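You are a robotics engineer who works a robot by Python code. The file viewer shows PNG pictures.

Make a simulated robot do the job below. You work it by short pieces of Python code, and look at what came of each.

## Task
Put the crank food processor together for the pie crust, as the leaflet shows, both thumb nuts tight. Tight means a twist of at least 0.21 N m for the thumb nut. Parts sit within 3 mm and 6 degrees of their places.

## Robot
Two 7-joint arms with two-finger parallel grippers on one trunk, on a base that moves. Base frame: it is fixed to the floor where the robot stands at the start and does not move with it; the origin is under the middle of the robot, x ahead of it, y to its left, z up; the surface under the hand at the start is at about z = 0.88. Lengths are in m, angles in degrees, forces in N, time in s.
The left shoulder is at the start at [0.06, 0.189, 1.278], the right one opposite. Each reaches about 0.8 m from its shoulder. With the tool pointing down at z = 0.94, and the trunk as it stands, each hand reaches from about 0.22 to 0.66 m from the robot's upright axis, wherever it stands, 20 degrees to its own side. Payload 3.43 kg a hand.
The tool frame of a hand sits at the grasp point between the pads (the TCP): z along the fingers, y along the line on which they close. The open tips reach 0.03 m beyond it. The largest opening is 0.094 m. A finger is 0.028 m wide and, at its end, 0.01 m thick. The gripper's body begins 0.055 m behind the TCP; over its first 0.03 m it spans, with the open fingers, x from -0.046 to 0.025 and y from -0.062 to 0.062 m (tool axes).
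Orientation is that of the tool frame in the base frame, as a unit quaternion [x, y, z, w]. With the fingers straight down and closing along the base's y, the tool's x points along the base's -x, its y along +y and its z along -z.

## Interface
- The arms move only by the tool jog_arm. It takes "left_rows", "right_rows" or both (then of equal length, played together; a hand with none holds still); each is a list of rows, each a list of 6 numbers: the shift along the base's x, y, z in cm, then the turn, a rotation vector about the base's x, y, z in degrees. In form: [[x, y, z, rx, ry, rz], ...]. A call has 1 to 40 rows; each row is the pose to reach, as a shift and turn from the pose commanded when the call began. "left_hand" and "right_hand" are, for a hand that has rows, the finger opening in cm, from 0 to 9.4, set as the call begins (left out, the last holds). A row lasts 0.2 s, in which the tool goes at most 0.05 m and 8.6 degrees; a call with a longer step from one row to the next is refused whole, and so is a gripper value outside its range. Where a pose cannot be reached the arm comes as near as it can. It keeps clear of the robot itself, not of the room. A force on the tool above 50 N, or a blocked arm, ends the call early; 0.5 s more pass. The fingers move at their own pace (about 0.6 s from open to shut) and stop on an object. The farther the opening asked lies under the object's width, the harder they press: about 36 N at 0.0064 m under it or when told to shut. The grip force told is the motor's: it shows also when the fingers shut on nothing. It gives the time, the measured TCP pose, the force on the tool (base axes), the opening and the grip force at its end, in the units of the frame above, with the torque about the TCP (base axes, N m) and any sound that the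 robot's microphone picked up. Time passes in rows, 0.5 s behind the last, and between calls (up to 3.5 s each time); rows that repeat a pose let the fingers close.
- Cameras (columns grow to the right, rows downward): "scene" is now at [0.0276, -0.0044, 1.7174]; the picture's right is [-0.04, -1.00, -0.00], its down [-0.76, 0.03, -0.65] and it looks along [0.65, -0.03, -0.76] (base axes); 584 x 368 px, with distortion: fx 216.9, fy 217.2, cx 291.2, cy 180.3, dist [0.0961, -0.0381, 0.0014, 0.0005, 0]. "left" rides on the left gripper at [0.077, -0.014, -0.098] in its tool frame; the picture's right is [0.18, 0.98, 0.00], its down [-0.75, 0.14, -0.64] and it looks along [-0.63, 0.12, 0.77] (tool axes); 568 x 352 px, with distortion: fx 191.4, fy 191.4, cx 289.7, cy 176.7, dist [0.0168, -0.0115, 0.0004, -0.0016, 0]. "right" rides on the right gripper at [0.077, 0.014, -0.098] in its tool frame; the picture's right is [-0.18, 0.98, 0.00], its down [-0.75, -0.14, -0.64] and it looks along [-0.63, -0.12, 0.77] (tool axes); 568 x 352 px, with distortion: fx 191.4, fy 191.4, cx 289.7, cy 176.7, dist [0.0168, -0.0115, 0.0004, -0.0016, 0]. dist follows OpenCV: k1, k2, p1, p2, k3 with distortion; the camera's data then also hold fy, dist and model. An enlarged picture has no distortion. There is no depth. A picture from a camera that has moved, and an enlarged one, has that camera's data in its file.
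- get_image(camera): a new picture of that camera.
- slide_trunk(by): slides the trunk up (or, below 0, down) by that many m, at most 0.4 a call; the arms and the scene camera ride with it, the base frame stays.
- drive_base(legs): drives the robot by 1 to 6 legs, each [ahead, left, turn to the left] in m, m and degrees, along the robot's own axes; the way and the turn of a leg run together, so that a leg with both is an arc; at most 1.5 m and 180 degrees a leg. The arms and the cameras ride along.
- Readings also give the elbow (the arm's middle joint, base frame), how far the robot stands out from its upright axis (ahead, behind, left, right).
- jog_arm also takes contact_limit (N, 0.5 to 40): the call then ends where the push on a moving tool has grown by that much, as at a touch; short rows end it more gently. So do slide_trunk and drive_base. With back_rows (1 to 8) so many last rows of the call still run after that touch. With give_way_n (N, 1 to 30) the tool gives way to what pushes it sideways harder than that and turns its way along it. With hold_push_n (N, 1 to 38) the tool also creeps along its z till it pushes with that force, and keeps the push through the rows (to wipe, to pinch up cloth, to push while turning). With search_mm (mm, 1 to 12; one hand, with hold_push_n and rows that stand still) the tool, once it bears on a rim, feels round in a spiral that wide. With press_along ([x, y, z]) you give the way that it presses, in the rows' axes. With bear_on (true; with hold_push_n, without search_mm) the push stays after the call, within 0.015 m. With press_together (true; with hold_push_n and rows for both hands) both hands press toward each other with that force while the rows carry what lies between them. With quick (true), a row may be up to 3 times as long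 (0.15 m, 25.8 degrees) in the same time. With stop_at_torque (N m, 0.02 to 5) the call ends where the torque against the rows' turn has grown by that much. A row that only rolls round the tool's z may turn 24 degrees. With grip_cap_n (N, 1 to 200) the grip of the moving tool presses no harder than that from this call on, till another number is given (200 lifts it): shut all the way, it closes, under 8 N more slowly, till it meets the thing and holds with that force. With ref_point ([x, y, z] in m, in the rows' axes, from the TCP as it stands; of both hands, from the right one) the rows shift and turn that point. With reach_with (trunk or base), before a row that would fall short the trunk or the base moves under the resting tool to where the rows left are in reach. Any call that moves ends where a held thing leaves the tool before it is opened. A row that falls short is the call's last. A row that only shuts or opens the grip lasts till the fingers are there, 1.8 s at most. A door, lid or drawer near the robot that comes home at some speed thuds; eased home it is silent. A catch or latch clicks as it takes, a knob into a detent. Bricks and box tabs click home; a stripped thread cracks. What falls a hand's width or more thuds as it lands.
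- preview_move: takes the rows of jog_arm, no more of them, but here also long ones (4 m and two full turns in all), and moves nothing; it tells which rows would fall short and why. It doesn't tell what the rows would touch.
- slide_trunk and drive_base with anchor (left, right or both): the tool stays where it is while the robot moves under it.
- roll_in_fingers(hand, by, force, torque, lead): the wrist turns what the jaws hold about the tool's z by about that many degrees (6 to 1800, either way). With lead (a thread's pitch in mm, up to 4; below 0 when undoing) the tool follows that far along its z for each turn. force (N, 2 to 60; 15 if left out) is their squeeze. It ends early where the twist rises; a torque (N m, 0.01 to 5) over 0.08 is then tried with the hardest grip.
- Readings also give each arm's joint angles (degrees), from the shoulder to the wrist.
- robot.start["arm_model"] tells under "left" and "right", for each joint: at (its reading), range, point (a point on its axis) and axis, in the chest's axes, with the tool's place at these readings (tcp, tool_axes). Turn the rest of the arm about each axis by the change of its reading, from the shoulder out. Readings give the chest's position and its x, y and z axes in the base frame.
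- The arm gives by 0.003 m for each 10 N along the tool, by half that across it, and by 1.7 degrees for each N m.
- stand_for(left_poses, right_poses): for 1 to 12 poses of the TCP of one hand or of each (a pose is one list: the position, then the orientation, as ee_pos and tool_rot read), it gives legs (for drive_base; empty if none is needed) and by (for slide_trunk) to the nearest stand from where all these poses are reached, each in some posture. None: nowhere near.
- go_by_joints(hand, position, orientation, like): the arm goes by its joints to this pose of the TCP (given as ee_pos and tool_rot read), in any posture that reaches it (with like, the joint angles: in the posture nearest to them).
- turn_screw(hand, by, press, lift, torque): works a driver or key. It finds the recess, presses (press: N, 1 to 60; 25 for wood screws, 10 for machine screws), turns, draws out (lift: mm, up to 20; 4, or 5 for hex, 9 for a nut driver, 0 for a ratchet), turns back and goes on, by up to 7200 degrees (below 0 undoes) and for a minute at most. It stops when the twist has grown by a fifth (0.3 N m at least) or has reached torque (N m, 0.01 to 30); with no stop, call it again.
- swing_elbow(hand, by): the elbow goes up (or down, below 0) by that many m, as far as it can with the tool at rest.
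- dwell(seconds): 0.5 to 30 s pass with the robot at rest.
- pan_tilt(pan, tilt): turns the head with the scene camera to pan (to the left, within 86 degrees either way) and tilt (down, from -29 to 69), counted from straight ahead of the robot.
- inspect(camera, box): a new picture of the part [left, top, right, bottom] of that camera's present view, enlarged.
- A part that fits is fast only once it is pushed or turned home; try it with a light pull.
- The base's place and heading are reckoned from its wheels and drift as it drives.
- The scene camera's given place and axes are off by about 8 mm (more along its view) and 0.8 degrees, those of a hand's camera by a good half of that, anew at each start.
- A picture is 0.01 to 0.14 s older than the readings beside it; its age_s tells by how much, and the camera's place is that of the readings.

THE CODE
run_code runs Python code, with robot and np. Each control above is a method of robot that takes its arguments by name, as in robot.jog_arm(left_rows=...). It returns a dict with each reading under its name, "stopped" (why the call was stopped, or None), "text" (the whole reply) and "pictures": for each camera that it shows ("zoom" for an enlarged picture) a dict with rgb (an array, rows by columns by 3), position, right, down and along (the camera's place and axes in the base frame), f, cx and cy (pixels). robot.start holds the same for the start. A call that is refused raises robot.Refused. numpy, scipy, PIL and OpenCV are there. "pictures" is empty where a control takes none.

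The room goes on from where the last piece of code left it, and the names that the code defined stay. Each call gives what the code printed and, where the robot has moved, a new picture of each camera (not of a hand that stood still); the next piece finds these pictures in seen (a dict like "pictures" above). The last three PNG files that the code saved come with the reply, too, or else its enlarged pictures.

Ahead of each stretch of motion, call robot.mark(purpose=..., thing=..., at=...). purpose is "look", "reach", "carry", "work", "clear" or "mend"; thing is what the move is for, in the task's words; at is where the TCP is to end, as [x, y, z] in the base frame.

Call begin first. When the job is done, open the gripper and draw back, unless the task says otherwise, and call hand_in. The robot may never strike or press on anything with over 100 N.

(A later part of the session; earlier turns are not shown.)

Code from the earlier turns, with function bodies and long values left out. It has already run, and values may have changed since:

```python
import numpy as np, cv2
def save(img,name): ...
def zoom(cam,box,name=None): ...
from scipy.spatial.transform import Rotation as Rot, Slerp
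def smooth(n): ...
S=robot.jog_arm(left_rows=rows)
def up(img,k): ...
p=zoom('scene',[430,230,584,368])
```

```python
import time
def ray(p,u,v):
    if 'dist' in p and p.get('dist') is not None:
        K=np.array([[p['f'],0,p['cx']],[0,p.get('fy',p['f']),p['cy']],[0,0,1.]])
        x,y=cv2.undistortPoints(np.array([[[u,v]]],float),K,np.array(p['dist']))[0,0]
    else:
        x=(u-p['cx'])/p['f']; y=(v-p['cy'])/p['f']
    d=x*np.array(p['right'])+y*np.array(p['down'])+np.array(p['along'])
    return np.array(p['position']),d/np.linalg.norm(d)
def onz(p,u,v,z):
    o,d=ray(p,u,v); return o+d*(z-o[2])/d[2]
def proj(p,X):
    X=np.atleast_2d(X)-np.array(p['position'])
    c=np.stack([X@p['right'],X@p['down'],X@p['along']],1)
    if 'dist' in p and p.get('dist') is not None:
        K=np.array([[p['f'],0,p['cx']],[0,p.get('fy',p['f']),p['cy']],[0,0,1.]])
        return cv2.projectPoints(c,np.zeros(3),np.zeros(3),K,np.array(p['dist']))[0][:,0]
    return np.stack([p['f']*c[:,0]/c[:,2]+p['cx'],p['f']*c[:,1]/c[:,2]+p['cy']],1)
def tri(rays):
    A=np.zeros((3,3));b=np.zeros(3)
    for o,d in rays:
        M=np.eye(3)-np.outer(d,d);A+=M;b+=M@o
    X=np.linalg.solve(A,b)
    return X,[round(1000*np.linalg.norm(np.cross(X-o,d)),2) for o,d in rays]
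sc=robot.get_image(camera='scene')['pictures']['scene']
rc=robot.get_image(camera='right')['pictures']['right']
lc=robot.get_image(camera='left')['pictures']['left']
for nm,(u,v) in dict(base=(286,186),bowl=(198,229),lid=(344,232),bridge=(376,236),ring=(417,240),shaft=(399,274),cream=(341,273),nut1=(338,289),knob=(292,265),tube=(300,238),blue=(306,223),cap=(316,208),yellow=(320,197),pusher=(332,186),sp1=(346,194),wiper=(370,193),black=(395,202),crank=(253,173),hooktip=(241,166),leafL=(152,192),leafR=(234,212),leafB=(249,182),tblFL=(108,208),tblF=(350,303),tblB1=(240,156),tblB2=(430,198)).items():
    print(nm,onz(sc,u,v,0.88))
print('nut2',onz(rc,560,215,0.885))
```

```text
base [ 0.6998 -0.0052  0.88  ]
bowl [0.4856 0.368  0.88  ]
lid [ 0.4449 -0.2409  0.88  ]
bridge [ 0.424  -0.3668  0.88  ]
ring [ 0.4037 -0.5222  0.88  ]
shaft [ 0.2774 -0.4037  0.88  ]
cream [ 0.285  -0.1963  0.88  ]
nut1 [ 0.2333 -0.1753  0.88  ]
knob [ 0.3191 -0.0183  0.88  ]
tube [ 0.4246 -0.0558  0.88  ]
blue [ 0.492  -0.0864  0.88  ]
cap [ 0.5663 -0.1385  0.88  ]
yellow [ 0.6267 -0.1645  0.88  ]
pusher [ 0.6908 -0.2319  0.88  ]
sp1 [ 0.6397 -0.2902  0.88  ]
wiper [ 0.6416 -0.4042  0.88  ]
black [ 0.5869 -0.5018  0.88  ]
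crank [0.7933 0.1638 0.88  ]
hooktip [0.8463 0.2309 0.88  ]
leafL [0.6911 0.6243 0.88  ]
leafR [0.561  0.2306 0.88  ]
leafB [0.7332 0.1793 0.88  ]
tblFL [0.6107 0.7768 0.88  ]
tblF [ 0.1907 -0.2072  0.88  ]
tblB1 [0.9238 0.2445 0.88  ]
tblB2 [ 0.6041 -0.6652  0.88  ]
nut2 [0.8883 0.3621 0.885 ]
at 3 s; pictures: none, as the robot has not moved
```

```python
def qdown(yaw):
    return (Rot.from_euler('z',yaw,degrees=True)*Rot.from_quat([0,1,0,0])).as_quat()
def P(x,y,z,yaw=-19): return [x,y,z]+list(qdown(yaw))
N=np.array([0.943,-0.332]);T=np.array([0.332,0.943])
def sf(l=None,r=None):
    kw={}
    if l: kw['left_poses']=l
    if r: kw['right_poses']=r
    try:
        o=robot.stand_for(**kw)
        print(o['text'])
    except robot.Refused as e: print('ref',e)
sf(l=[P(.69,0,.93),P(.69,0,1.1)])
sf(r=[P(.69,0,.93),P(.69,0,1.1)])
sf(l=[P(.69,0,.93),P(.69,0,1.1)],r=[P(.69,0,.93),P(.69,0,1.1)])
sf(l=[P(.69,0,.93),P(.69,0,1.1),P(.86,.26,.91),P(.888,.36,.91),P(.486,.368,.95)])
sf(l=[P(.69,0,.93),P(.69,0,1.1),P(.86,.26,.91),P(.888,.36,.91),P(.486,.368,.95)],r=[P(.69,0,.93),P(.69,0,1.1)])
sf(r=[P(.69,0,.93),P(.69,0,1.1),P(.64,-.40,.91),P(.587,-.5,.92),P(.277,-.4,.97),P(.233,-.175,.91)])
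sf(l=[P(1.0,-0.1,.93)])
```

```text
legs: [[0.075, 0.15, 0.0], [0.0, 0.0, -60.0]]
by: 0.0
legs: [[0.075, 0.15, 0.0], [0.0, 0.0, 30.0]]
by: 0.0
legs: None
by: None
legs: None
by: None
legs: None
by: None
legs: None
by: None
legs: None
by: None
at 3 s; pictures: scene
```

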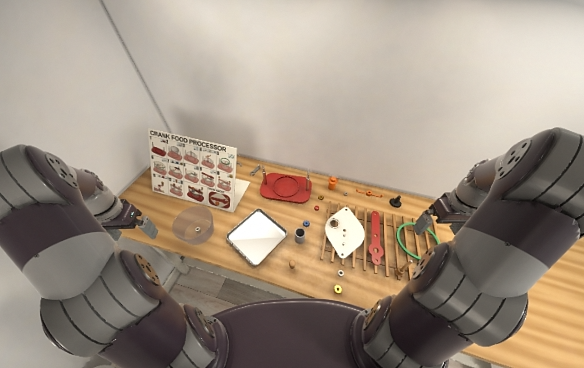

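```python
def nt(n,t): return n*N+t*T
t0=time.time()
for t in [0.2,-0.2]:
  for n in [0.60,0.64,0.68,0.72,0.76,0.78,0.80,0.82]:
    x,y=nt(n,t)
    for h in ['left','right']:
        o=robot.stand_for(**{h+'_poses':[P(x,y,0.94)]})
        L=o.get('legs')
        if L: 
            print(t,n,h,L,o.get('by'),'stand n,t',round(N@np.array(L[0][:2]),3),round(T@np.array(L[0][:2]),3))
        else: print(t,n,h,L)
print(time.time()-t0)
```

```text
0.2 0.6 left [[0.075, 0.0, 0.0], [0.0, 0.0, -15.0]] -0.1 stand n,t 0.071 0.025
0.2 0.6 right [[0.075, 0.15, 0.0], [0.0, 0.0, 15.0]] 0.0 stand n,t 0.021 0.166
0.2 0.64 left [[0.0, 0.0, -60.0]] -0.1 stand n,t 0.0 0.0
0.2 0.64 right [[0.075, 0.15, 0.0], [0.0, 0.0, 30.0]] 0.0 stand n,t 0.021 0.166
0.2 0.68 left [[0.075, 0.075, 0.0], [0.0, 0.0, -90.0]] 0.0 stand n,t 0.046 0.096
0.2 0.68 right [[0.075, 0.0, 0.0], [0.0, 0.0, 60.0]] 0.0 stand n,t 0.071 0.025
0.2 0.72 left [[0.075, 0.075, 0.0], [0.0, 0.0, -90.0]] -0.1 stand n,t 0.046 0.096
0.2 0.72 right [[0.075, 0.0, 0.0], [0.0, 0.0, 60.0]] -0.1 stand n,t 0.071 0.025
0.2 0.76 left [[0.075, 0.075, 0.0], [0.0, 0.0, -90.0]] -0.1 stand n,t 0.046 0.096
0.2 0.76 right [[0.075, 0.0, 0.0], [0.0, 0.0, 60.0]] -0.1 stand n,t 0.071 0.025
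0.2 0.78 left [[0.075, 0.075, 0.0], [0.0, 0.0, -90.0]] -0.1 stand n,t 0.046 0.096
0.2 0.78 right [[0.075, 0.0, 0.0], [0.0, 0.0, 60.0]] -0.1 stand n,t 0.071 0.025
0.2 0.8 left None
0.2 0.8 right [[0.15, 0.225, 0.0], [0.0, 0.0, 60.0]] -0.1 stand n,t 0.067 0.262
0.2 0.82 left None
0.2 0.82 right None
-0.2 0.6 left [[-0.075, -0.375, 0.0], [0.0, 0.0, -30.0]] 0.0 stand n,t 0.054 -0.379
-0.2 0.6 right [[0.0, -0.075, 0.0]] 0.0 stand n,t 0.025 -0.071
-0.2 0.64 left [[0.0, -0.075, 0.0], [0.0, 0.0, -90.0]] 0.0 stand n,t 0.025 -0.071
-0.2 0.64 right [[0.0, -0.075, 0.0], [0.0, 0.0, 15.0]] 0.0 stand n,t 0.025 -0.071
-0.2 0.68 left [[0.0, -0.075, 0.0], [0.0, 0.0, -90.0]] -0.1 stand n,t 0.025 -0.071
-0.2 0.68 right [[0.0, -0.075, 0.0], [0.0, 0.0, 30.0]] -0.1 stand n,t 0.025 -0.071
-0.2 0.72 left [[0.0, -0.15, 0.0], [0.0, 0.0, -90.0]] -0.1 stand n,t 0.05 -0.141
-0.2 0.72 right [[0.0, -0.225, 0.0], [0.0, 0.0, 60.0]] 0.0 stand n,t 0.075 -0.212
-0.2 0.76 left [[0.0, -0.15, 0.0], [0.0, 0.0, -90.0]] -0.1 stand n,t 0.05 -0.141
-0.2 0.76 right [[0.0, -0.225, 0.0], [0.0, 0.0, 60.0]] -0.1 stand n,t 0.075 -0.212
-0.2 0.78 left [[0.0, -0.15, 0.0], [0.0, 0.0, -90.0]] -0.1 stand n,t 0.05 -0.141
-0.2 0.78 right [[0.0, -0.225, 0.0], [0.0, 0.0, 60.0]] -0.1 stand n,t 0.075 -0.212
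-0.2 0.8 left None
-0.2 0.8 right [[0.0, -0.225, 0.0], [0.0, 0.0, 60.0]] -0.1 stand n,t 0.075 -0.212
-0.2 0.82 left None
-0.2 0.82 right [[0.0, -0.225, 0.0], [0.0, 0.0, 60.0]] -0.1 stand n,t 0.075 -0.212
10.441878080368042
at 3 s; pictures: scene
```

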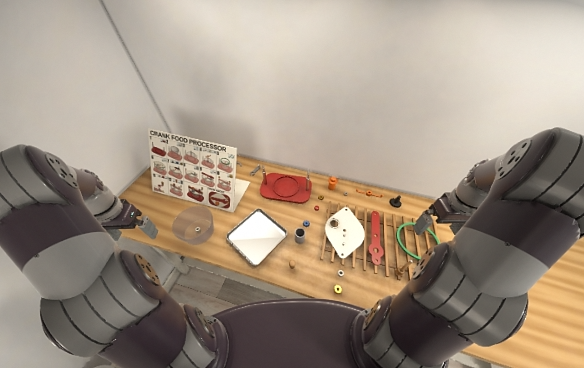

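```python
for t in [0.2,0.0,-0.1,0.35]:
  for n in [0.64,0.66,0.68,0.70,0.72,0.74,0.76]:
    o=robot.stand_for(left_poses=[P(*nt(n,t+0.22),0.94)],right_poses=[P(*nt(n,t-0.22),0.94)])
    L=o.get('legs')
    if L: print(t,n,L,o.get('by'),'stand n,t',round(N@np.array(L[0][:2]),3),round(T@np.array(L[0][:2]),3))
    else: print(t,n,L)
p=zoom('left',[160,0,440,170]); save(up(p['rgb'],2),'a.png')
p=zoom('scene',[140,230,280,330]); save(up(p['rgb'],2),'b.png')
```

```text
0.2 0.64 [[0.15, 0.225, 0.0], [0.0, 0.0, -15.0]] -0.1 stand n,t 0.067 0.262
0.2 0.66 [[0.15, 0.225, 0.0], [0.0, 0.0, -15.0]] -0.1 stand n,t 0.067 0.262
0.2 0.68 None
0.2 0.7 None
0.2 0.72 None
0.2 0.74 None
0.2 0.76 None
0.0 0.64 [[0.075, 0.0, 0.0], [0.0, 0.0, -15.0]] -0.1 stand n,t 0.071 0.025
0.0 0.66 [[0.075, 0.0, 0.0], [0.0, 0.0, -15.0]] -0.1 stand n,t 0.071 0.025
0.0 0.68 None
0.0 0.7 None
0.0 0.72 None
0.0 0.74 None
0.0 0.76 None
-0.1 0.64 [[0.0, -0.225, 0.0], [0.0, 0.0, -15.0]] -0.1 stand n,t 0.075 -0.212
-0.1 0.66 None
-0.1 0.68 None
-0.1 0.7 None
-0.1 0.72 None
-0.1 0.74 None
-0.1 0.76 None
0.35 0.64 [[0.15, 0.225, 0.0], [0.0, 0.0, -15.0]] -0.1 stand n,t 0.067 0.262
0.35 0.66 None
0.35 0.68 None
0.35 0.7 None
0.35 0.72 None
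0.35 0.74 None
0.35 0.76 None
at 3 s; pictures: scene, a.png, b.png
```

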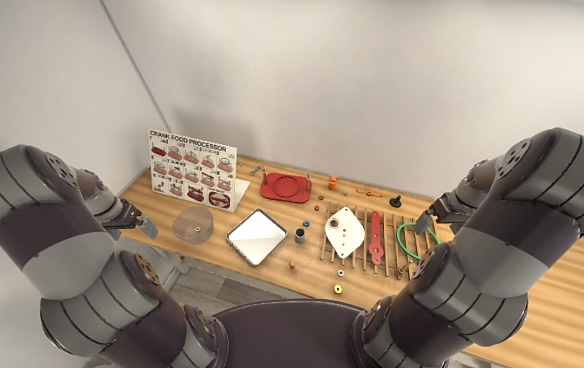

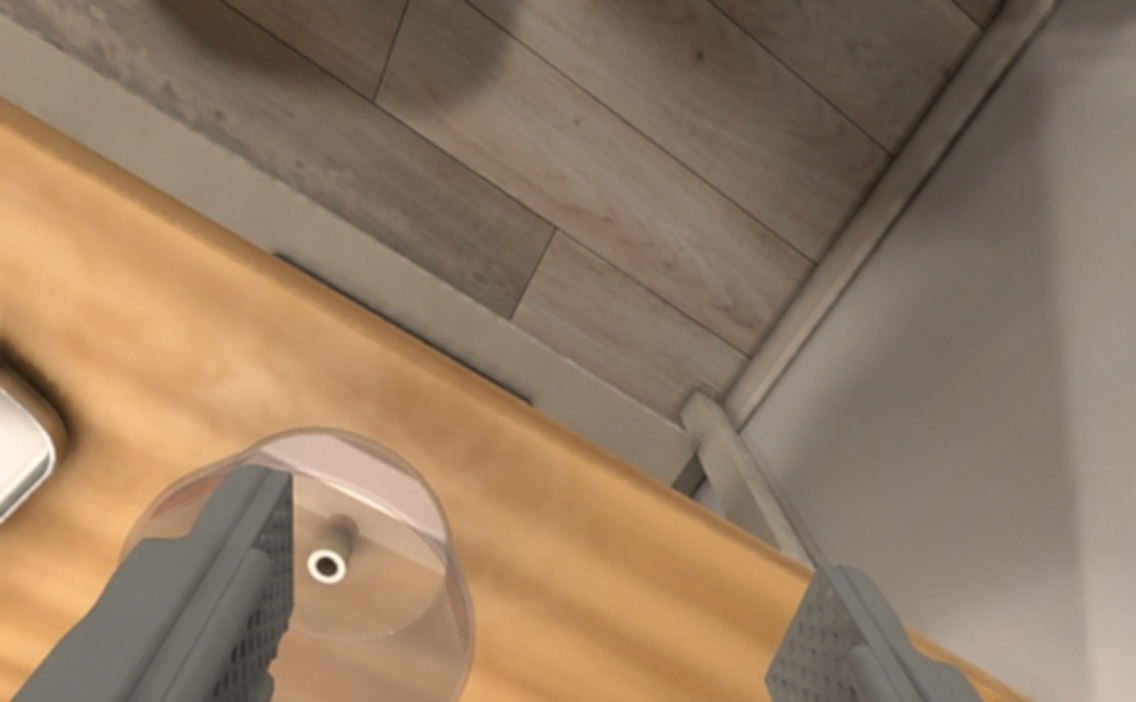

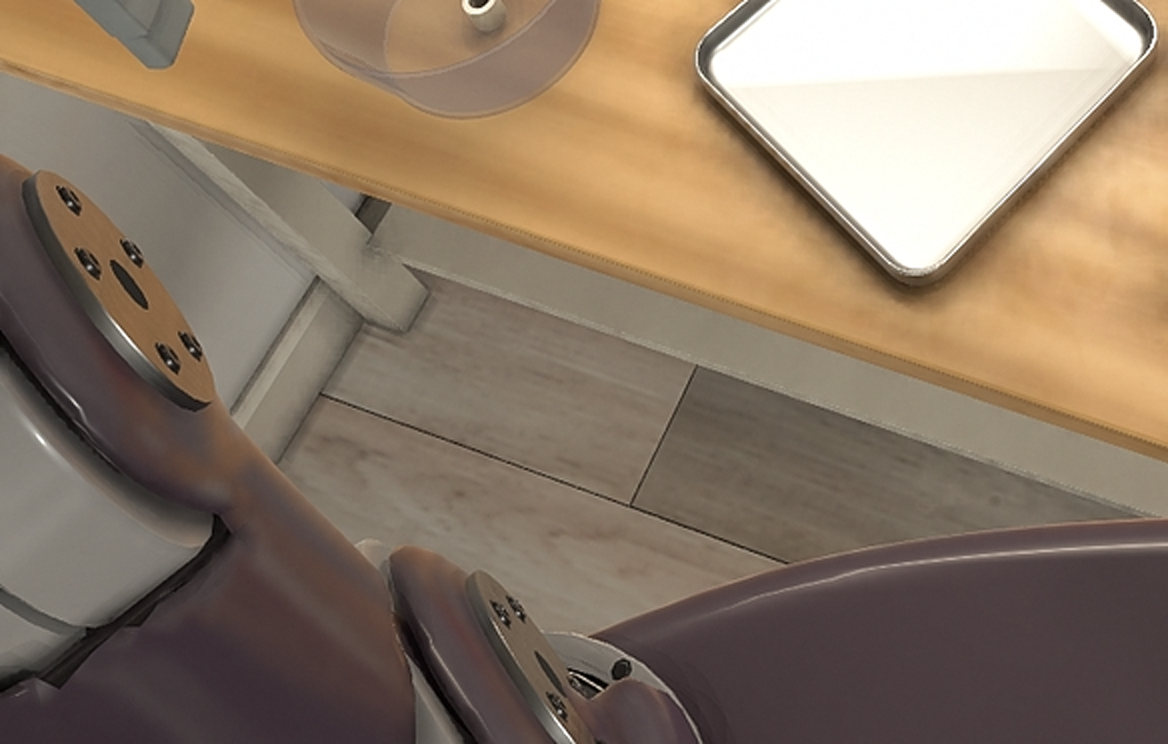

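```python
pl=zoom('left',[160,0,440,170]); ps=zoom('scene',[140,230,280,330])
def NT(X): return np.array([N@X[:2],T@X[:2],X[2]])
def plane(p,a,b):
    o,d1=ray(p,a[0]/2,a[1]/2);o,d2=ray(p,b[0]/2,b[1]/2); n=np.cross(d1,d2);n/=np.linalg.norm(n);return n,n@o
def line(pl1,pl2,t):
    A=np.array([pl1[0],pl2[0],[T[0],T[1],0]]);return np.linalg.solve(A,[pl1[1],pl2[1],t])
a=plane(pl,(0,5),(680,422)); b=plane(ps,(410,264),(1150,516))
print('shelf',[NT(line(a,b,t)) for t in (0.3,0.8)])
a=plane(pl,(0,128),(800,585)); b=plane(ps,(0,62),(1168,437))
print('edge',[NT(line(a,b,t)) for t in (0.2,0.6)])
print('foot',NT(onz(ps,405/2,333/2,0)),NT(onz(pl,697/2,390/2,0)))
print('wall',NT(onz(ps,320/2,398/2,0)),NT(onz(pl,812/2,262/2,0)))
```

```text
shelf [array([-0.0523,  0.3   ,  2.1044]), array([-0.2506,  0.8   ,  3.0733])]
edge [array([0.2597, 0.2   , 0.7653]), array([0.2648, 0.6   , 0.7318])]
foot [0.318  0.9073 0.    ] [0.2996 0.9216 0.    ]
wall [ 0.2411  0.9505 -0.    ] [0.0841 0.9531 0.    ]
at 3 s; pictures: 102_zoom.png, 103_zoom.png
```

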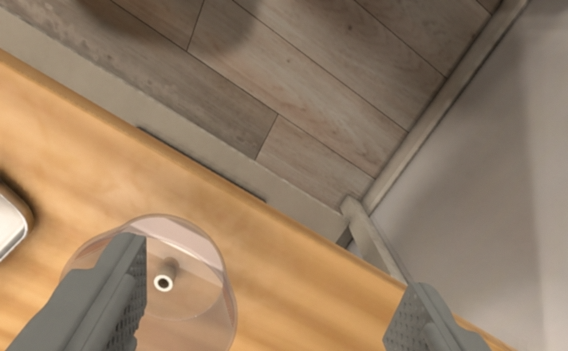

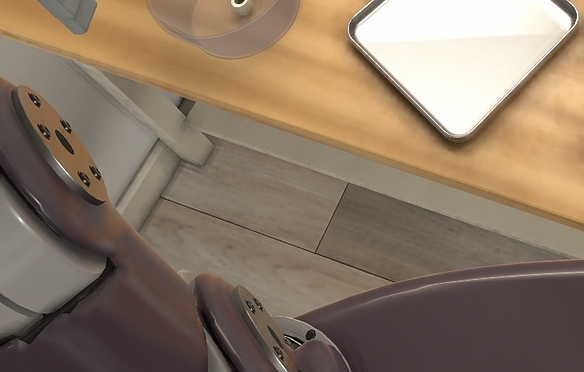

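```python
def cur(h): return np.array(S[h+'_ee_pos']),Rot.from_quat(S[h+'_tool_rot'])
def rowto(h,p,R):
    p0,R0=cur(h)
    return list((np.array(p)-p0)*100)+list((R*R0.inv()).as_rotvec(degrees=True))
def Rdown(yaw): return Rot.from_quat(qdown(yaw))
sh=np.array([0.06,-0.189])
for az in [20,-20,-60,-90,-120]:
    for r in [0.06,0.10,0.14,0.18,0.55]:
        p=list(sh+r*np.array([np.cos(np.radians(az)),np.sin(np.radians(az))]))+[0.92]
        o=robot.preview_move(right_rows=[rowto('right',p,Rdown(az))])
        print(az,r,o['text'][:330].replace('\n',' | '))
```

```text
20 0.06 right hand would fall short: row 1 (row 1: the arm would meet the robot's body; short by 0.151 m and 7.0 degrees; no clear posture reaches the last pose from here; it does with the base 0.0 m ahead and 0.1 to the left; it does with the tool turned by [-10.0, 28.0, 0.0] degrees about the base axes; with reach_with the robot looks
20 0.1 right hand would fall short: row 1 (row 1: the arm would meet the robot's body; short by 0.111 m and 5.0 degrees; the last pose is in reach with the trunk moved by 0.1 m; with reach_with the robot looks for a place from which the rows are in reach)
20 0.14 right hand would fall short: row 1 (row 1: the arm would meet the robot's body; short by 0.126 m and 6.0 degrees; the last pose is in reach with the trunk moved by 0.1 m; with reach_with the robot looks for a place from which the rows are in reach)
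20 0.18 right hand would fall short: row 1 (row 1: the arm would meet the robot's body; short by 0.139 m and 6.0 degrees; another posture of the arm reaches the last pose; with reach_with the robot looks for a place from which the rows are in reach)
20 0.55 every row is in reach
-20 0.06 right hand would fall short: row 1 (row 1: the arm would meet the robot's body; short by 0.118 m and 6.0 degrees; no clear posture reaches the last pose from here; it does with the base 0.071 m ahead and 0.071 to the left; it does with the tool turned by [-13.0, 27.0, 0.0] degrees about the base axes; with reach_with the robot l
-20 0.1 right hand would fall short: row 1 (row 1: the arm would meet the robot's body; short by 0.097 m and 6.0 degrees; the last pose is in reach with the trunk moved by 0.1 m; with reach_with the robot looks for a place from which the rows are in reach)
-20 0.14 right hand would fall short: row 1 (row 1: the arm would meet the robot's body; short by 0.003 m and 0.0 degrees; the last pose is in reach with the trunk moved by 0.05 m; with reach_with the robot looks for a place from which the rows are in reach)
-20 0.18 every row is in reach
-20 0.55 every row is in reach
-60 0.06 right hand would fall short: row 1 (row 1: the arm would meet the robot's body; short by 0.137 m and 21.0 degrees; the last pose is in reach with the trunk moved by 0.1 m; with reach_with the robot looks for a place from which the rows are in reach)
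-60 0.1 right hand would fall short: row 1 (row 1: the arm would meet the robot's body; short by 0.088 m and 15.0 degrees; another posture of the arm reaches the last pose; with reach_with the robot looks for a place from which the rows are in reach)
-60 0.14 every row is in reach
-60 0.18 every row is in reach
-60 0.55 every row is in reach
-90 0.06 right hand would fall short: row 1 (row 1: the arm would meet the robot's body; short by 0.159 m and 35.0 degrees; the last pose is in reach with the trunk moved by 0.1 m; with reach_with the robot looks for a place from which the rows are in reach)
-90 0.1 right hand would fall short: row 1 (row 1: the arm would meet the robot's body; short by 0.1 m and 22.0 degrees; another posture of the arm reaches the last pose; with reach_with the robot looks for a place from which the rows are in reach)
-90 0.14 every row is in reach
-90 0.18 every row is in reach
-90 0.55 every row is in reach
-120 0.06 right hand would fall short: row 1 (row 1: the arm would meet the robot's body; short by 0.191 m and 52.0 degrees; the last pose is in reach with the trunk moved by 0.1 m; with reach_with the robot looks for a place from which the rows are in reach)
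-120 0.1 right hand would fall short: row 1 (row 1: the arm would meet the robot's body; short by 0.145 m and 40.0 degrees; another posture of the arm reaches the last pose; with reach_with the robot looks for a place from which the rows are in reach)
-120 0.14 every row is in reach
-120 0.18 every row is in reach
-120 0.55 every row is in reach
at 3 s; pictures: scene
```

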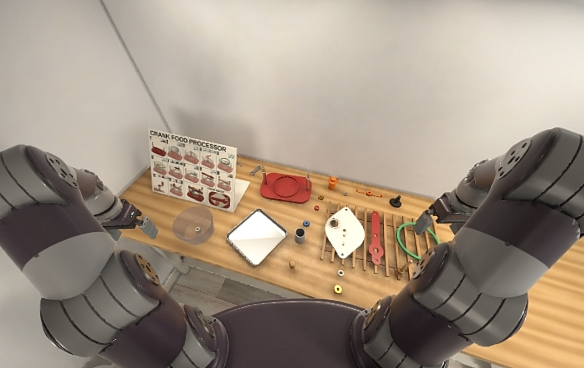

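```python
from scipy.optimize import least_squares
from scipy.ndimage import map_coordinates, gaussian_filter
def zoom_at(cam,X,w=96,full=None):
    f=full or robot.get_image(camera=cam)['pictures'][cam]
    u,v=proj(f,X)[0]; H,W=f['rgb'].shape[:2]; h=w*H/W
    l=int(round(np.clip(u-w/2,0,W-w))); t=int(round(np.clip(v-h/2,0,H-h)))
    return zoom(cam,[l,t,l+w,t+int(round(h))])
def show(p,name,k=2,pts=None,curves=None,grid=True,crop=None,gamma=1.0):
    img=p['rgb']
    if gamma!=1.0: img=(255*(img/255.)**gamma).astype(np.uint8)
    x0=y0=0
    if crop is not None:
        x0,y0,x1,y1=[int(c) for c in crop]; x0=max(x0,0);y0=max(y0,0); img=img[y0:y1,x0:x1]
    im=up(img,k).copy()
    f=lambda q:((np.asarray(q)-[x0,y0]+0.5)*k-0.5)
    if grid:
        st=50 if k<=3 else 20 if k<=6 else 10
        for u in range((x0//st+1)*st,x0+img.shape[1],st):
            x=int(f([u,0])[0]); cv2.line(im,(x,0),(x,8),(0,0,255),1); cv2.putText(im,str(u),(x-12,20),0,0.4,(0,0,255),1)
        for v in range((y0//st+1)*st,y0+img.shape[0],st):
            y=int(f([0,v])[1]); cv2.line(im,(0,y),(8,y),(0,0,255),1); cv2.putText(im,str(v),(10,y+4),0,0.4,(0,0,255),1)
    for c in (curves or []):
        q=f(proj(p,c))
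        for a in q: 
            if np.all(np.abs(a)<5000): cv2.circle(im,(int(a[0]*8),int(a[1]*8)),6,(0,255,255),-1,cv2.LINE_AA,3)
    for X in (pts if pts is not None else []):
        a=f(proj(p,X)[0]); cv2.drawMarker(im,(int(round(a[0])),int(round(a[1]))),(255,0,255),cv2.MARKER_CROSS,10,1)
    if name: save(im,name)
    return im
def circ(c,r,n=48,a0=0,a1=360):
    a=np.radians(np.linspace(a0,a1,n,endpoint=(a1-a0<360)))
    return np.array(c)+r*np.stack([np.cos(a),np.sin(a),0*a],1)
V0={}
for nm,X in dict(base=[.69,0,.92],lid=[.44,-.24,.9],front=[.28,-.12,.89],mid=[.5,-.1,.89],back=[.64,-.28,.89],back2=[.6,-.46,.89],ring=[.36,-.46,.9],bowl=[.48,.37,.91],crank=[.8,.19,.89],bridge=[.42,-.36,.9]).items():
    V0['s_'+nm]=zoom_at('scene',X)
    V0['r_'+nm]=zoom_at('right',X)
V0['r_behind']=zoom('right',[480,180,568,235])
V0['l_bowl']=zoom_at('left',[.48,.37,.91])
show(V0['s_base'],'a.png');show(V0['r_base'],'b.png');show(V0['r_behind'],'c.png')
```

```text
at 3 s; pictures: a.png, b.png, c.png
```

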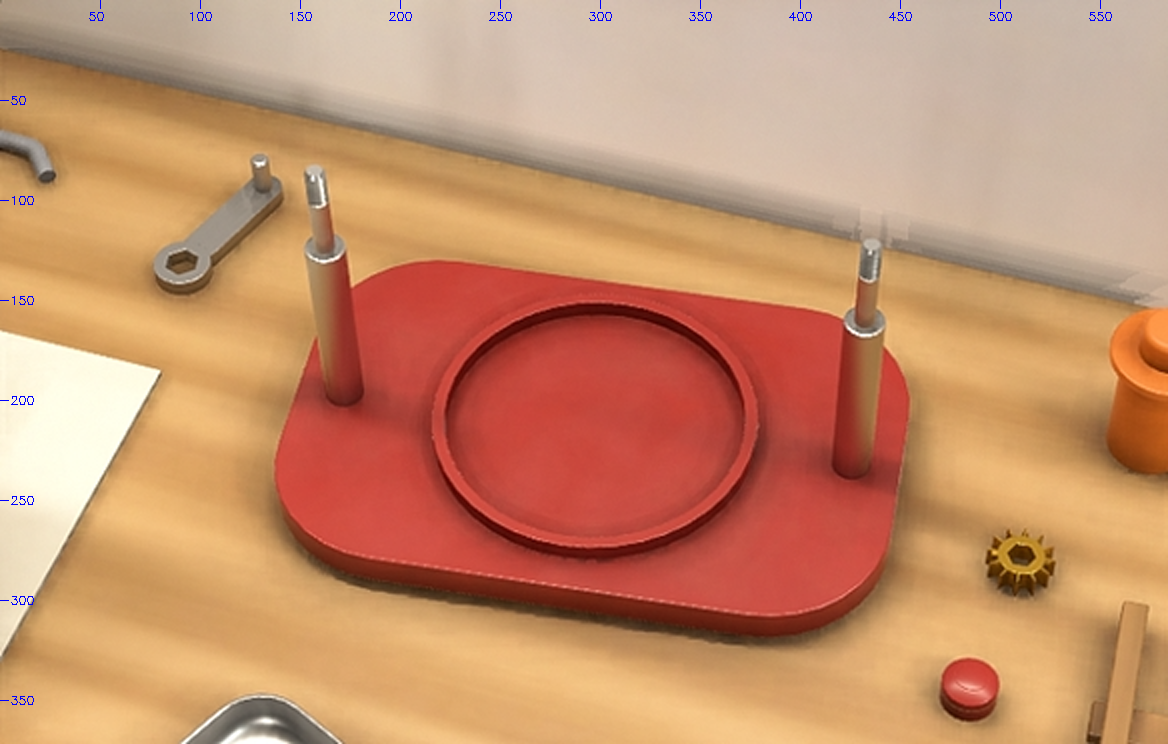

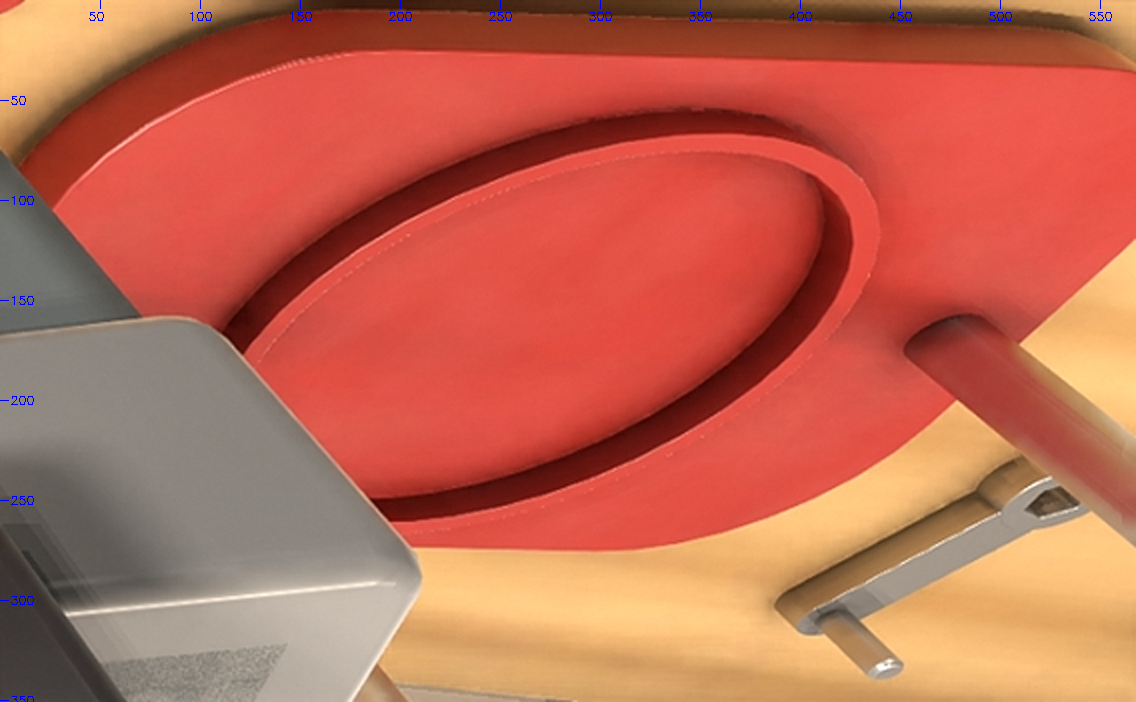

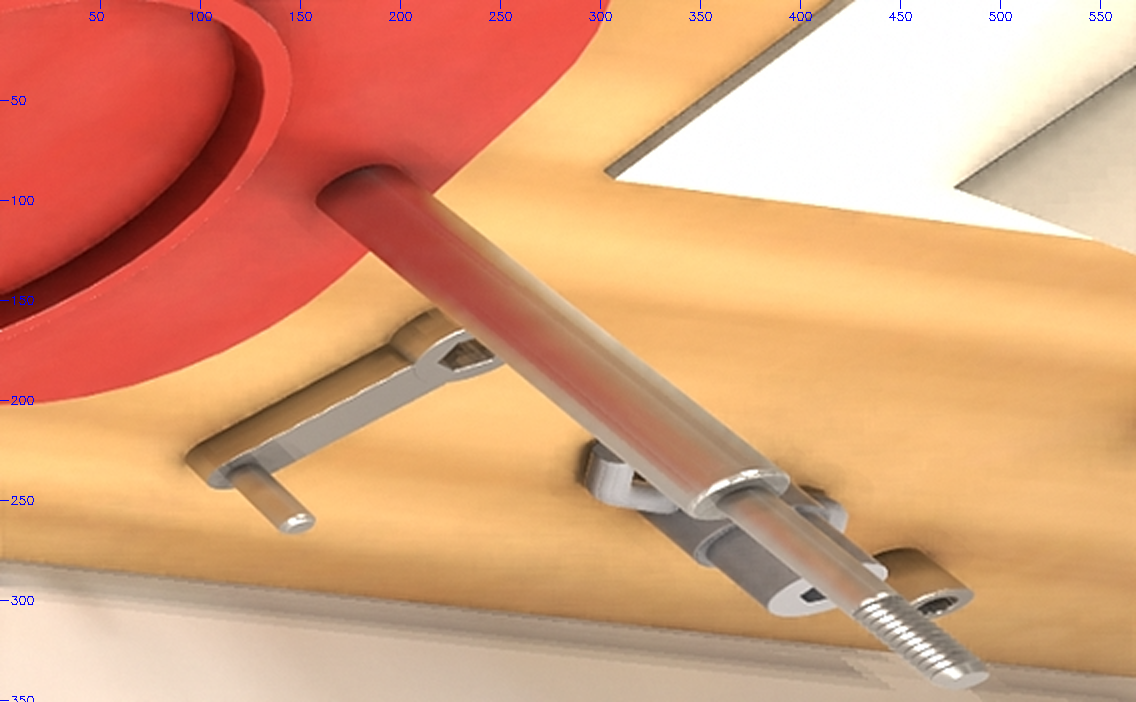

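```python
def R2(p,u,v,k=2): return ray(p,(u+0.5)/k-0.5,(v+0.5)/k-0.5)
sb=V0['s_base'];rb=V0['r_behind']
for nm,a,b in [('Ltip',(315,172),(962,679)),('Lshoulder',(325,248),(740,493)),('Lfoot',(345,392),(360,188)),('crankpin',(260,160),(297,522)),('crankhex',(182,262),(468,354)),('leafcorner',(160,371),(615,180))]:
    X,e=tri([R2(sb,*a),R2(rb,*b)]);print(nm,X,e)
print('sp2',onz(rb,936/2,603/2,0.893),'hooktop',onz(rb,826/2,588/2,0.92))
show(V0['s_bowl'],'a.png');show(V0['l_bowl'],'b.png');show(V0['s_ring'],'c.png')
```

```text
Ltip [0.7012 0.0903 1.0376] [np.float64(7.52), np.float64(7.52)]
Lshoulder [0.701  0.0909 0.9969] [np.float64(7.01), np.float64(7.01)]
Lfoot [0.7013 0.0915 0.9126] [np.float64(6.99), np.float64(6.99)]
crankpin [0.8234 0.1305 0.9198] [np.float64(6.88), np.float64(6.88)]
crankhex [0.7829 0.1627 0.9029] [np.float64(7.47), np.float64(7.47)]
leafcorner [0.7272 0.1683 0.8986] [np.float64(7.15), np.float64(7.15)]
sp2 [0.9569 0.3781 0.893 ] hooktop [0.8934 0.2883 0.92  ]
at 3 s; pictures: a.png, b.png, c.png
```

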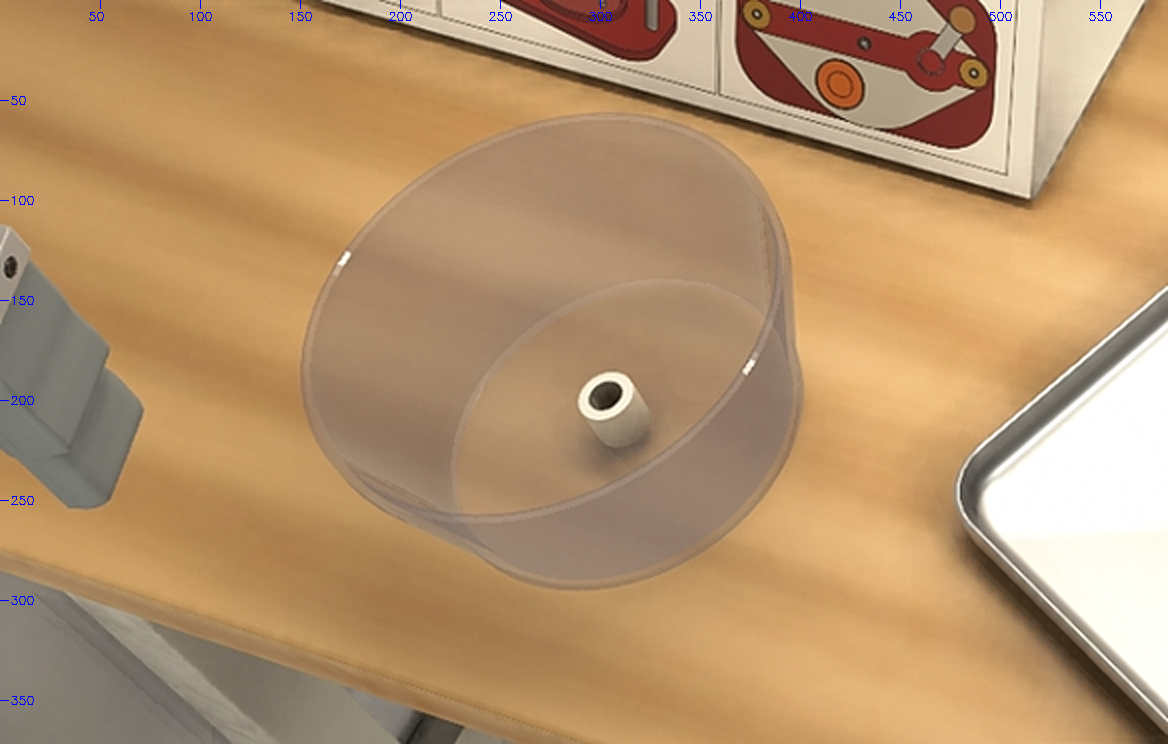

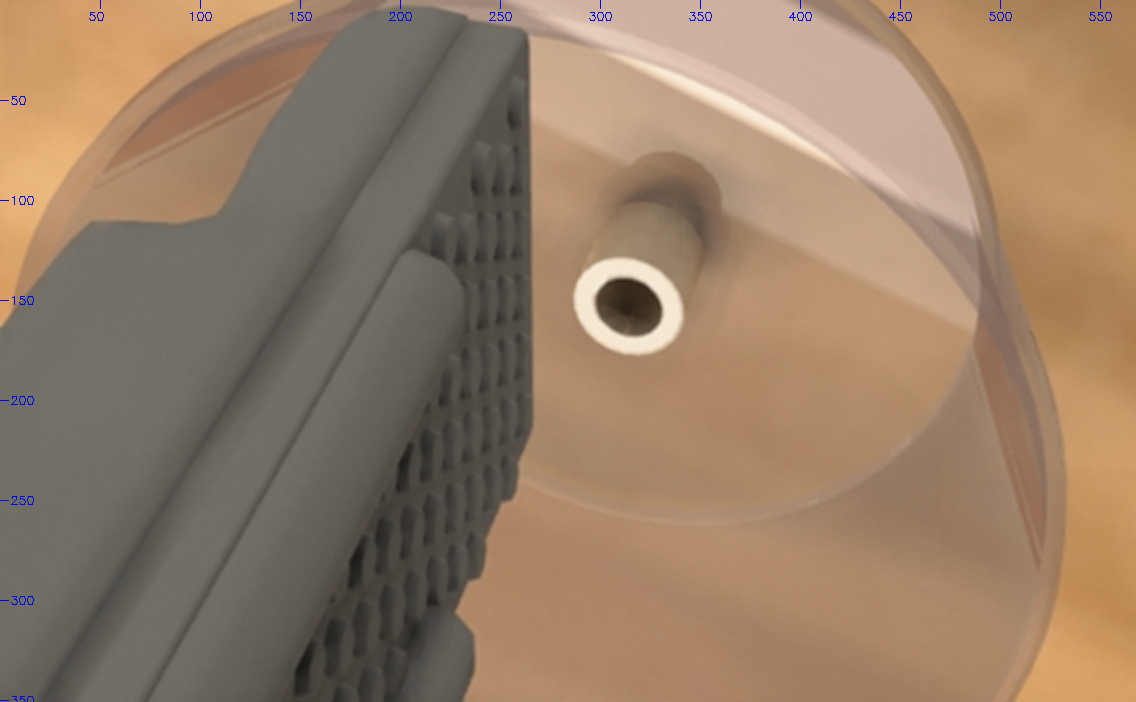

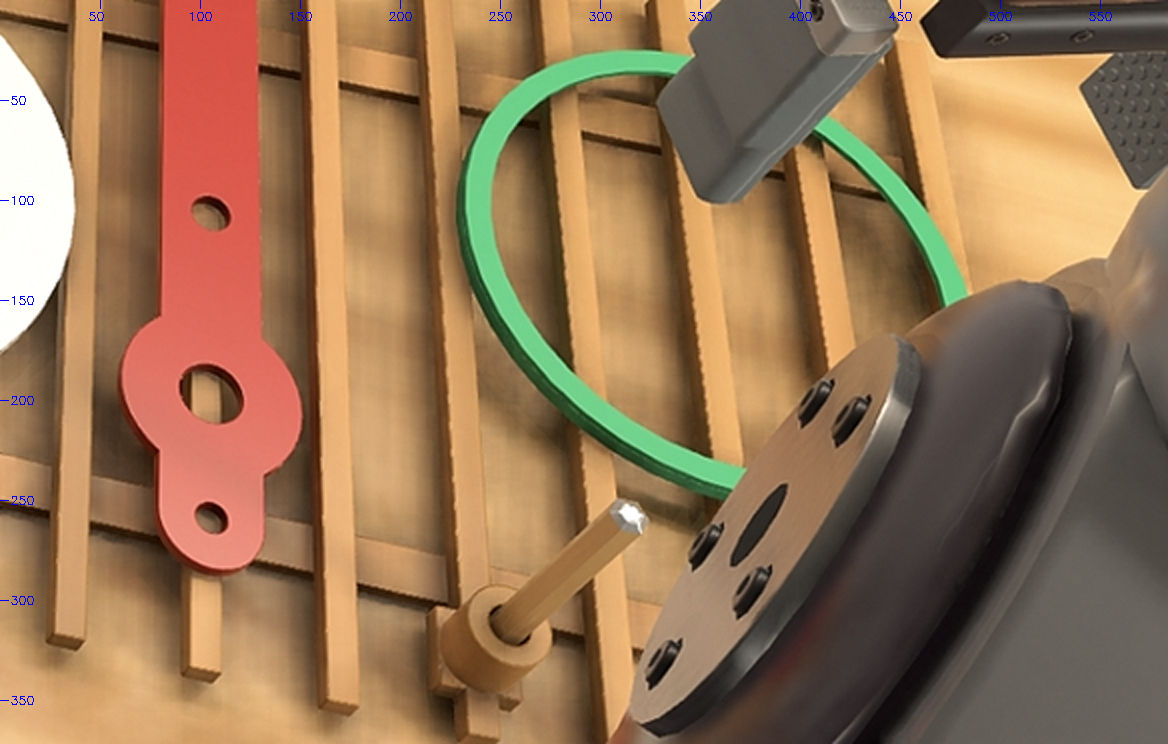

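```python
def fit_pts(p,pts,z=None,c=None,k=2,r0=0.05):
    # horizontal circle through clicked points; give z (fits centre, r) or centre (fits z, r)
    rays=[R2(p,*a,k=k) for a in pts]
    def res(x):
        zz=z if z is not None else x[0]; cc=x[:2] if z is not None else c
        return [np.linalg.norm((o+d*(zz-o[2])/d[2])[:2]-cc)-x[-1] for o,d in rays]
    if z is not None:
        m=np.mean([(o+d*(z-o[2])/d[2])[:2] for o,d in rays],0); x0=[*m,r0]
    else: x0=[0.93,r0]
    s=least_squares(res,x0); return s.x,np.abs(s.fun).max()*1000
sw=V0['s_bowl']
rim=[(300,378),(345,256),(450,164),(610,112),(730,156),(790,272),(752,372),(620,490),(480,523),(360,481)]
bot=[(803,390),(770,488),(690,560),(590,590),(500,562)]
bin_=[(452,460),(500,362),(580,300),(670,277),(740,295)]
print('bottom',fit_pts(sw,bot,z=0.885),'inner',fit_pts(sw,bin_,z=0.889))
for z in (0.95,0.96,0.97): print('rim',z,fit_pts(sw,rim,z=z))
for z in (0.90,0.905,0.91): print('boss',z,onz(sw,302.3,197.3,z))
rg=[(432,420),(470,342),(600,296),(700,326),(758,412),(700,517),(590,550),(480,512)]
rgi=[(446,420),(600,303),(744,412),(590,540),(490,505),(690,508)]
print('ring',fit_pts(sb,rg,z=0.906),fit_pts(sb,rgi,z=0.906))
for t in [-0.2,-0.1,0.0,0.1,0.2,0.3,0.4]:
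  for n in [0.70,0.74,0.77]:
    o=robot.stand_for(right_poses=[P(*nt(n,t),0.94),P(*nt(0.40,t-0.22),0.94)])
    L=o.get('legs')
    if L: print(t,n,L,o.get('by'),'stand n,t',round(N@np.array(L[0][:2]),3),round(T@np.array(L[0][:2]),3))
    else: print(t,n,L)
```

```text
bottom (array([0.4702, 0.3563, 0.056 ]), np.float64(0.5178856152949427)) inner (array([0.4694, 0.3556, 0.0563]), np.float64(0.6900976098842895))
rim 0.95 (array([0.4797, 0.3639, 0.0737]), np.float64(1.7009534730400149))
rim 0.96 (array([0.4738, 0.3592, 0.0728]), np.float64(1.6787883241338593))
rim 0.97 (array([0.4679, 0.3544, 0.0718]), np.float64(1.6566231758225747))
boss 0.9 [0.4754 0.3613 0.9   ]
boss 0.905 [0.4726 0.3591 0.905 ]
boss 0.91 [0.4699 0.3569 0.91  ]
ring (array([ 0.6811, -0.0048,  0.0637]), np.float64(0.5399324195164701)) (array([ 0.6816, -0.0048,  0.0589]), np.float64(1.1287149457524792))
-0.2 0.7 [[0.0, -0.075, 0.0], [0.0, 0.0, 30.0]] -0.1 stand n,t 0.025 -0.071
-0.2 0.74 [[0.0, -0.075, 0.0], [0.0, 0.0, 30.0]] -0.1 stand n,t 0.025 -0.071
-0.2 0.77 [[-0.075, -0.3, 0.0], [0.0, 0.0, 60.0]] -0.1 stand n,t 0.029 -0.308
-0.1 0.7 [[0.0, -0.075, 0.0], [0.0, 0.0, 30.0]] -0.1 stand n,t 0.025 -0.071
-0.1 0.74 [[0.0, -0.225, 0.0], [0.0, 0.0, 60.0]] -0.1 stand n,t 0.075 -0.212
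-0.1 0.77 [[0.0, -0.225, 0.0], [0.0, 0.0, 60.0]] -0.1 stand n,t 0.075 -0.212
0.0 0.7 [[0.0, -0.075, 0.0], [0.0, 0.0, 60.0]] -0.1 stand n,t 0.025 -0.071
0.0 0.74 [[0.0, -0.15, 0.0], [0.0, 0.0, 60.0]] -0.1 stand n,t 0.05 -0.141
0.0 0.77 [[0.0, -0.15, 0.0], [0.0, 0.0, 60.0]] -0.1 stand n,t 0.05 -0.141
0.1 0.7 [[0.075, 0.15, 0.0], [0.0, 0.0, 30.0]] -0.1 stand n,t 0.021 0.166
0.1 0.74 [[0.075, 0.15, 0.0], [0.0, 0.0, 30.0]] -0.1 stand n,t 0.021 0.166
0.1 0.77 None
0.2 0.7 [[0.075, 0.0, 0.0], [0.0, 0.0, 60.0]] 0.0 stand n,t 0.071 0.025
0.2 0.74 [[0.075, 0.0, 0.0], [0.0, 0.0, 60.0]] 0.0 stand n,t 0.071 0.025
0.2 0.77 [[0.075, 0.0, 0.0], [0.0, 0.0, 60.0]] 0.0 stand n,t 0.071 0.025
0.3 0.7 [[0.075, 0.075, 0.0], [0.0, 0.0, 60.0]] 0.0 stand n,t 0.046 0.096
0.3 0.74 [[0.075, 0.075, 0.0], [0.0, 0.0, 60.0]] 0.0 stand n,t 0.046 0.096
0.3 0.77 None
0.4 0.7 [[0.15, 0.225, 0.0], [0.0, 0.0, 60.0]] 0.0 stand n,t 0.067 0.262
0.4 0.74 [[0.15, 0.225, 0.0], [0.0, 0.0, 60.0]] 0.0 stand n,t 0.067 0.262
0.4 0.77 [[0.15, 0.225, 0.0], [0.0, 0.0, 60.0]] 0.0 stand n,t 0.067 0.262
at 3 s; pictures: scene
```

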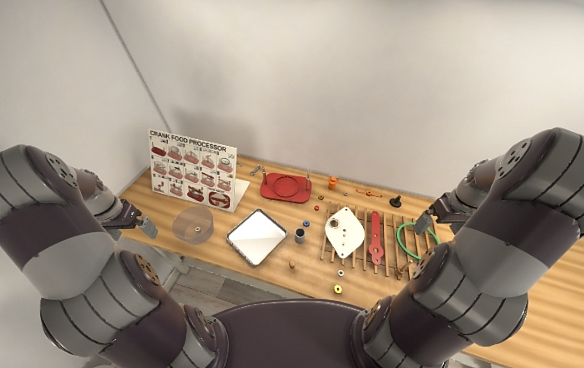

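```python
def path_rows(h,wps,v=0.04,w=7.0,minrows=2,ease=True,blend=0.03):
    """wps: list of (pos,Rot or None). flowing path with rounded corners; returns rows"""
    p0,R0=cur(h); Ps=[p0];Rs=[R0]
    for p,R in wps:
        Ps.append(np.array(p,float));Rs.append(Rs[-1] if R is None else R)
    L=[max(np.linalg.norm(Ps[i+1]-Ps[i])/v,np.degrees((Rs[i+1]*Rs[i].inv()).magnitude())/w,1e-6) for i in range(len(wps))]
    s=np.concatenate([[0],np.cumsum(L)]); tot=s[-1]
    Ps=np.array(Ps); sl=Slerp(s,Rot.concatenate(Rs))
    def at(u):
        u=np.clip(u,0,tot); f=lambda x:np.array([np.interp(x,s,Ps[:,i]) for i in range(3)])
        b=min(blend/v,u,tot-u)
        return np.mean([f(u+d) for d in np.linspace(-b,b,9)],0),sl(u)
    if ease and tot>1.0:
        ramp=min(2.0,tot/2); Tt=tot+ramp; n=max(minrows,int(np.ceil(Tt)))
        ts=np.arange(1,n+1)/n*Tt
        us=np.where(ts<ramp,ts**2/(2*ramp),np.where(ts>Tt-ramp,tot-(Tt-ts)**2/(2*ramp),ts-ramp/2))
    else:
        n=max(minrows,int(np.ceil(tot))); us=np.arange(1,n+1)/n*tot
    rows=[]
    for u in us:
        p,R=at(u); rows.append([float(x) for x in list((p-p0)*100)+list((R*R0.inv()).as_rotvec(degrees=True))])
    return rows
def yawof(R): 
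    x=-R.apply([1,0,0]); return np.degrees(np.arctan2(x[1],x[0]))
def brief(o,h='right'):
    R=Rot.from_quat(o[h+'_tool_rot']); z=R.apply([0,0,1])
    print('t',o['clock'],'stop:',o['stopped'],'| pos',o[h+'_ee_pos'],'yaw %.2f'%yawof(R),'z',z[:2].round(4),'F',o[h+'_ft_force'],'T',o[h+'_wrist_torque'],'w',o[h+'_width'],'g',o[h+'_gripper_force'],'J',o[h+'_joint angles'],'chest z',o['chest position'][2])
    known=('clock','left_','right_','trunk travel','robot x','stands out','chest ','head pan','right joints','left joints')
    for l in o['text'].split('\n'):
        if l.strip() and not l.startswith(known): print('   >>',l)
def jog(rows,h='right',check=True,**kw):
    global S
    if check:
        t=robot.preview_move(**{h+'_rows':rows})['text']
        if 'every row is in reach' not in t: raise RuntimeError(t)
    S=robot.jog_arm(**{h+'_rows':rows},**kw); brief(S,h); return S
def move(wps,h='right',v=0.04,w=7.0,hand=None,blend=0.03,minrows=2,**kw):
    rows=path_rows(h,wps,v,w,blend=blend,minrows=minrows)
    if hand is not None: kw[h+'_hand']=hand
    return jog(rows,h,**kw)
robot.mark(purpose='clear',thing='left hand, away from the side wall',at=[0.21,0.29,1.144])
move([([0.21,0.29,1.144],None)],h='left')
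robot.mark(purpose='reach',thing='bowl',at=[0.47,0.357,0.93])
S=robot.slide_trunk(by=0.07);brief(S)
def drive_to(n,t,delta,turn_first=True):
    global S
    x,y,hd=S['robot x, y, heading']; tgt=nt(n,t); dh=delta-19.4-hd
    legs=[]
    if abs(dh)>2.0 and turn_first: legs.append([0,0,float(dh)]); hd+=dh
    d=Rot.from_euler('z',-hd,degrees=True).apply([tgt[0]-x,tgt[1]-y,0])
    legs.append([float(d[0]),float(d[1]),0])
    if abs(dh)>2.0 and not turn_first: legs.append([0,0,float(dh)])
    print(legs)
    S=robot.drive_base(legs=legs);brief(S);print(S['robot x, y, heading'],S['stands out'])
drive_to(0.035,-0.038,63)
```

```text
t 4.7 stop: None | pos [0.2102, 0.2886, 1.1444] yaw -0.00 z [0.    0.004] F [-0.3, 0.5, -0.1] T [-0.01, -0.02, -0.02] w 0.0938 g 0.1 J [33.9, -12.1, 24.6, 142.6, -0.2, 24.8, -33.7] chest z 1.2783
t 6.1 stop: None | pos [0.3227, -0.4328, 1.244] yaw 0.11 z [-0.002 -0.   ] F [0.6, -0.3, -0.1] T [-0.03, -0.01, -0.01] w 0.094 g 0.1 J [42.9, 19.5, 4.6, 113.5, 0.0, 42.5, -42.9] chest z 1.3471
[[0, 0, 43.7], [-0.018811938501488046, -0.0454048566434939, 0]]
t 9.6 stop: None | pos [0.5498, -0.1461, 1.245] yaw 42.92 z [-0.0015  0.0037] F [0.3, -1.2, 0.7] T [0.02, 0.01, 0.02] w 0.094 g 0.0 J [43.0, 19.5, 4.6, 113.4, 0.0, 42.6, -43.0] chest z 1.3464
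[0.0158, -0.0451, 43.0] [0.375, 0.242, 0.348, 0.498]
at 10 s; pictures: scene, right, left
```

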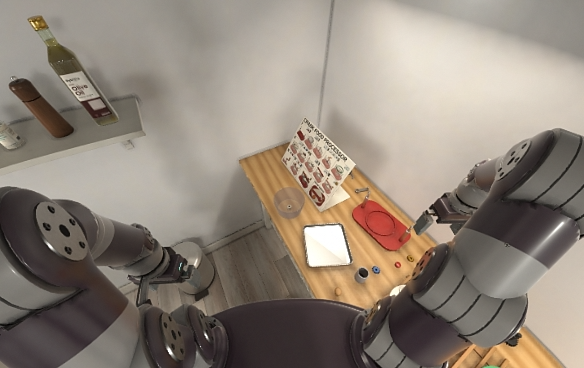

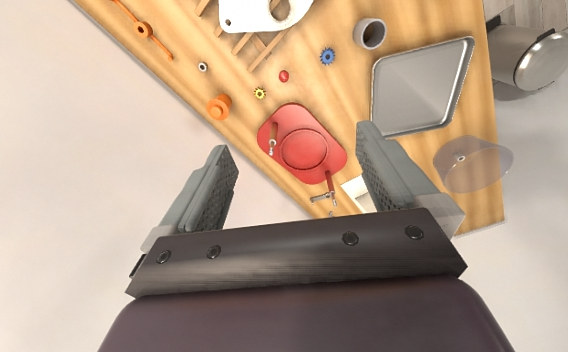

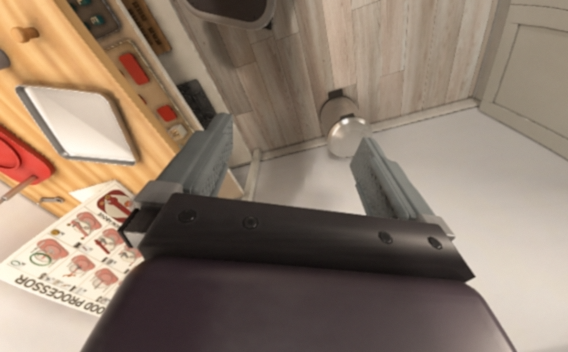

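```python
sc=seen['scene'];lc=seen['left'];rc=seen['right']
pl=zoom('left',[140,0,400,170]); ps=zoom('scene',[0,80,260,300])
show(pl,'a.png');show(ps,'b.png')
pr=zoom('right',[440,0,568,110]);show(pr,'c.png')
for z in [1.2,1.3,1.4]:
    print(z,'shelf front corner',NT(onz(sc,143,131,z)),'back corner',NT(onz(sc,134,95,z)),'front left',NT(onz(sc,0,168,z)))
print('bin top',tri([ray(sc,188,266),ray(lc,350,137)]))
print(NT(tri([ray(rc,543,68),ray(lc,350,137)])[0]))
```

```text
1.2 shelf front corner [-0.1066  0.9638  1.2   ] back corner [-0.1039  1.2963  1.2   ] front left [-0.5672  0.984   1.2   ]
1.3 shelf front corner [-0.0798  0.7962  1.3   ] back corner [-0.0775  1.072   1.3   ] front left [-0.4619  0.8129  1.3   ]
1.4 shelf front corner [-0.053   0.6286  1.4   ] back corner [-0.0512  0.8477  1.4   ] front left [-0.3566  0.6419  1.4   ]
bin top (array([-0.0231,  0.7694,  0.449 ]), [np.float64(32.44), np.float64(32.44)])
[-0.3204  0.8348  0.3375]
at 10 s; pictures: a.png, b.png, c.png
```

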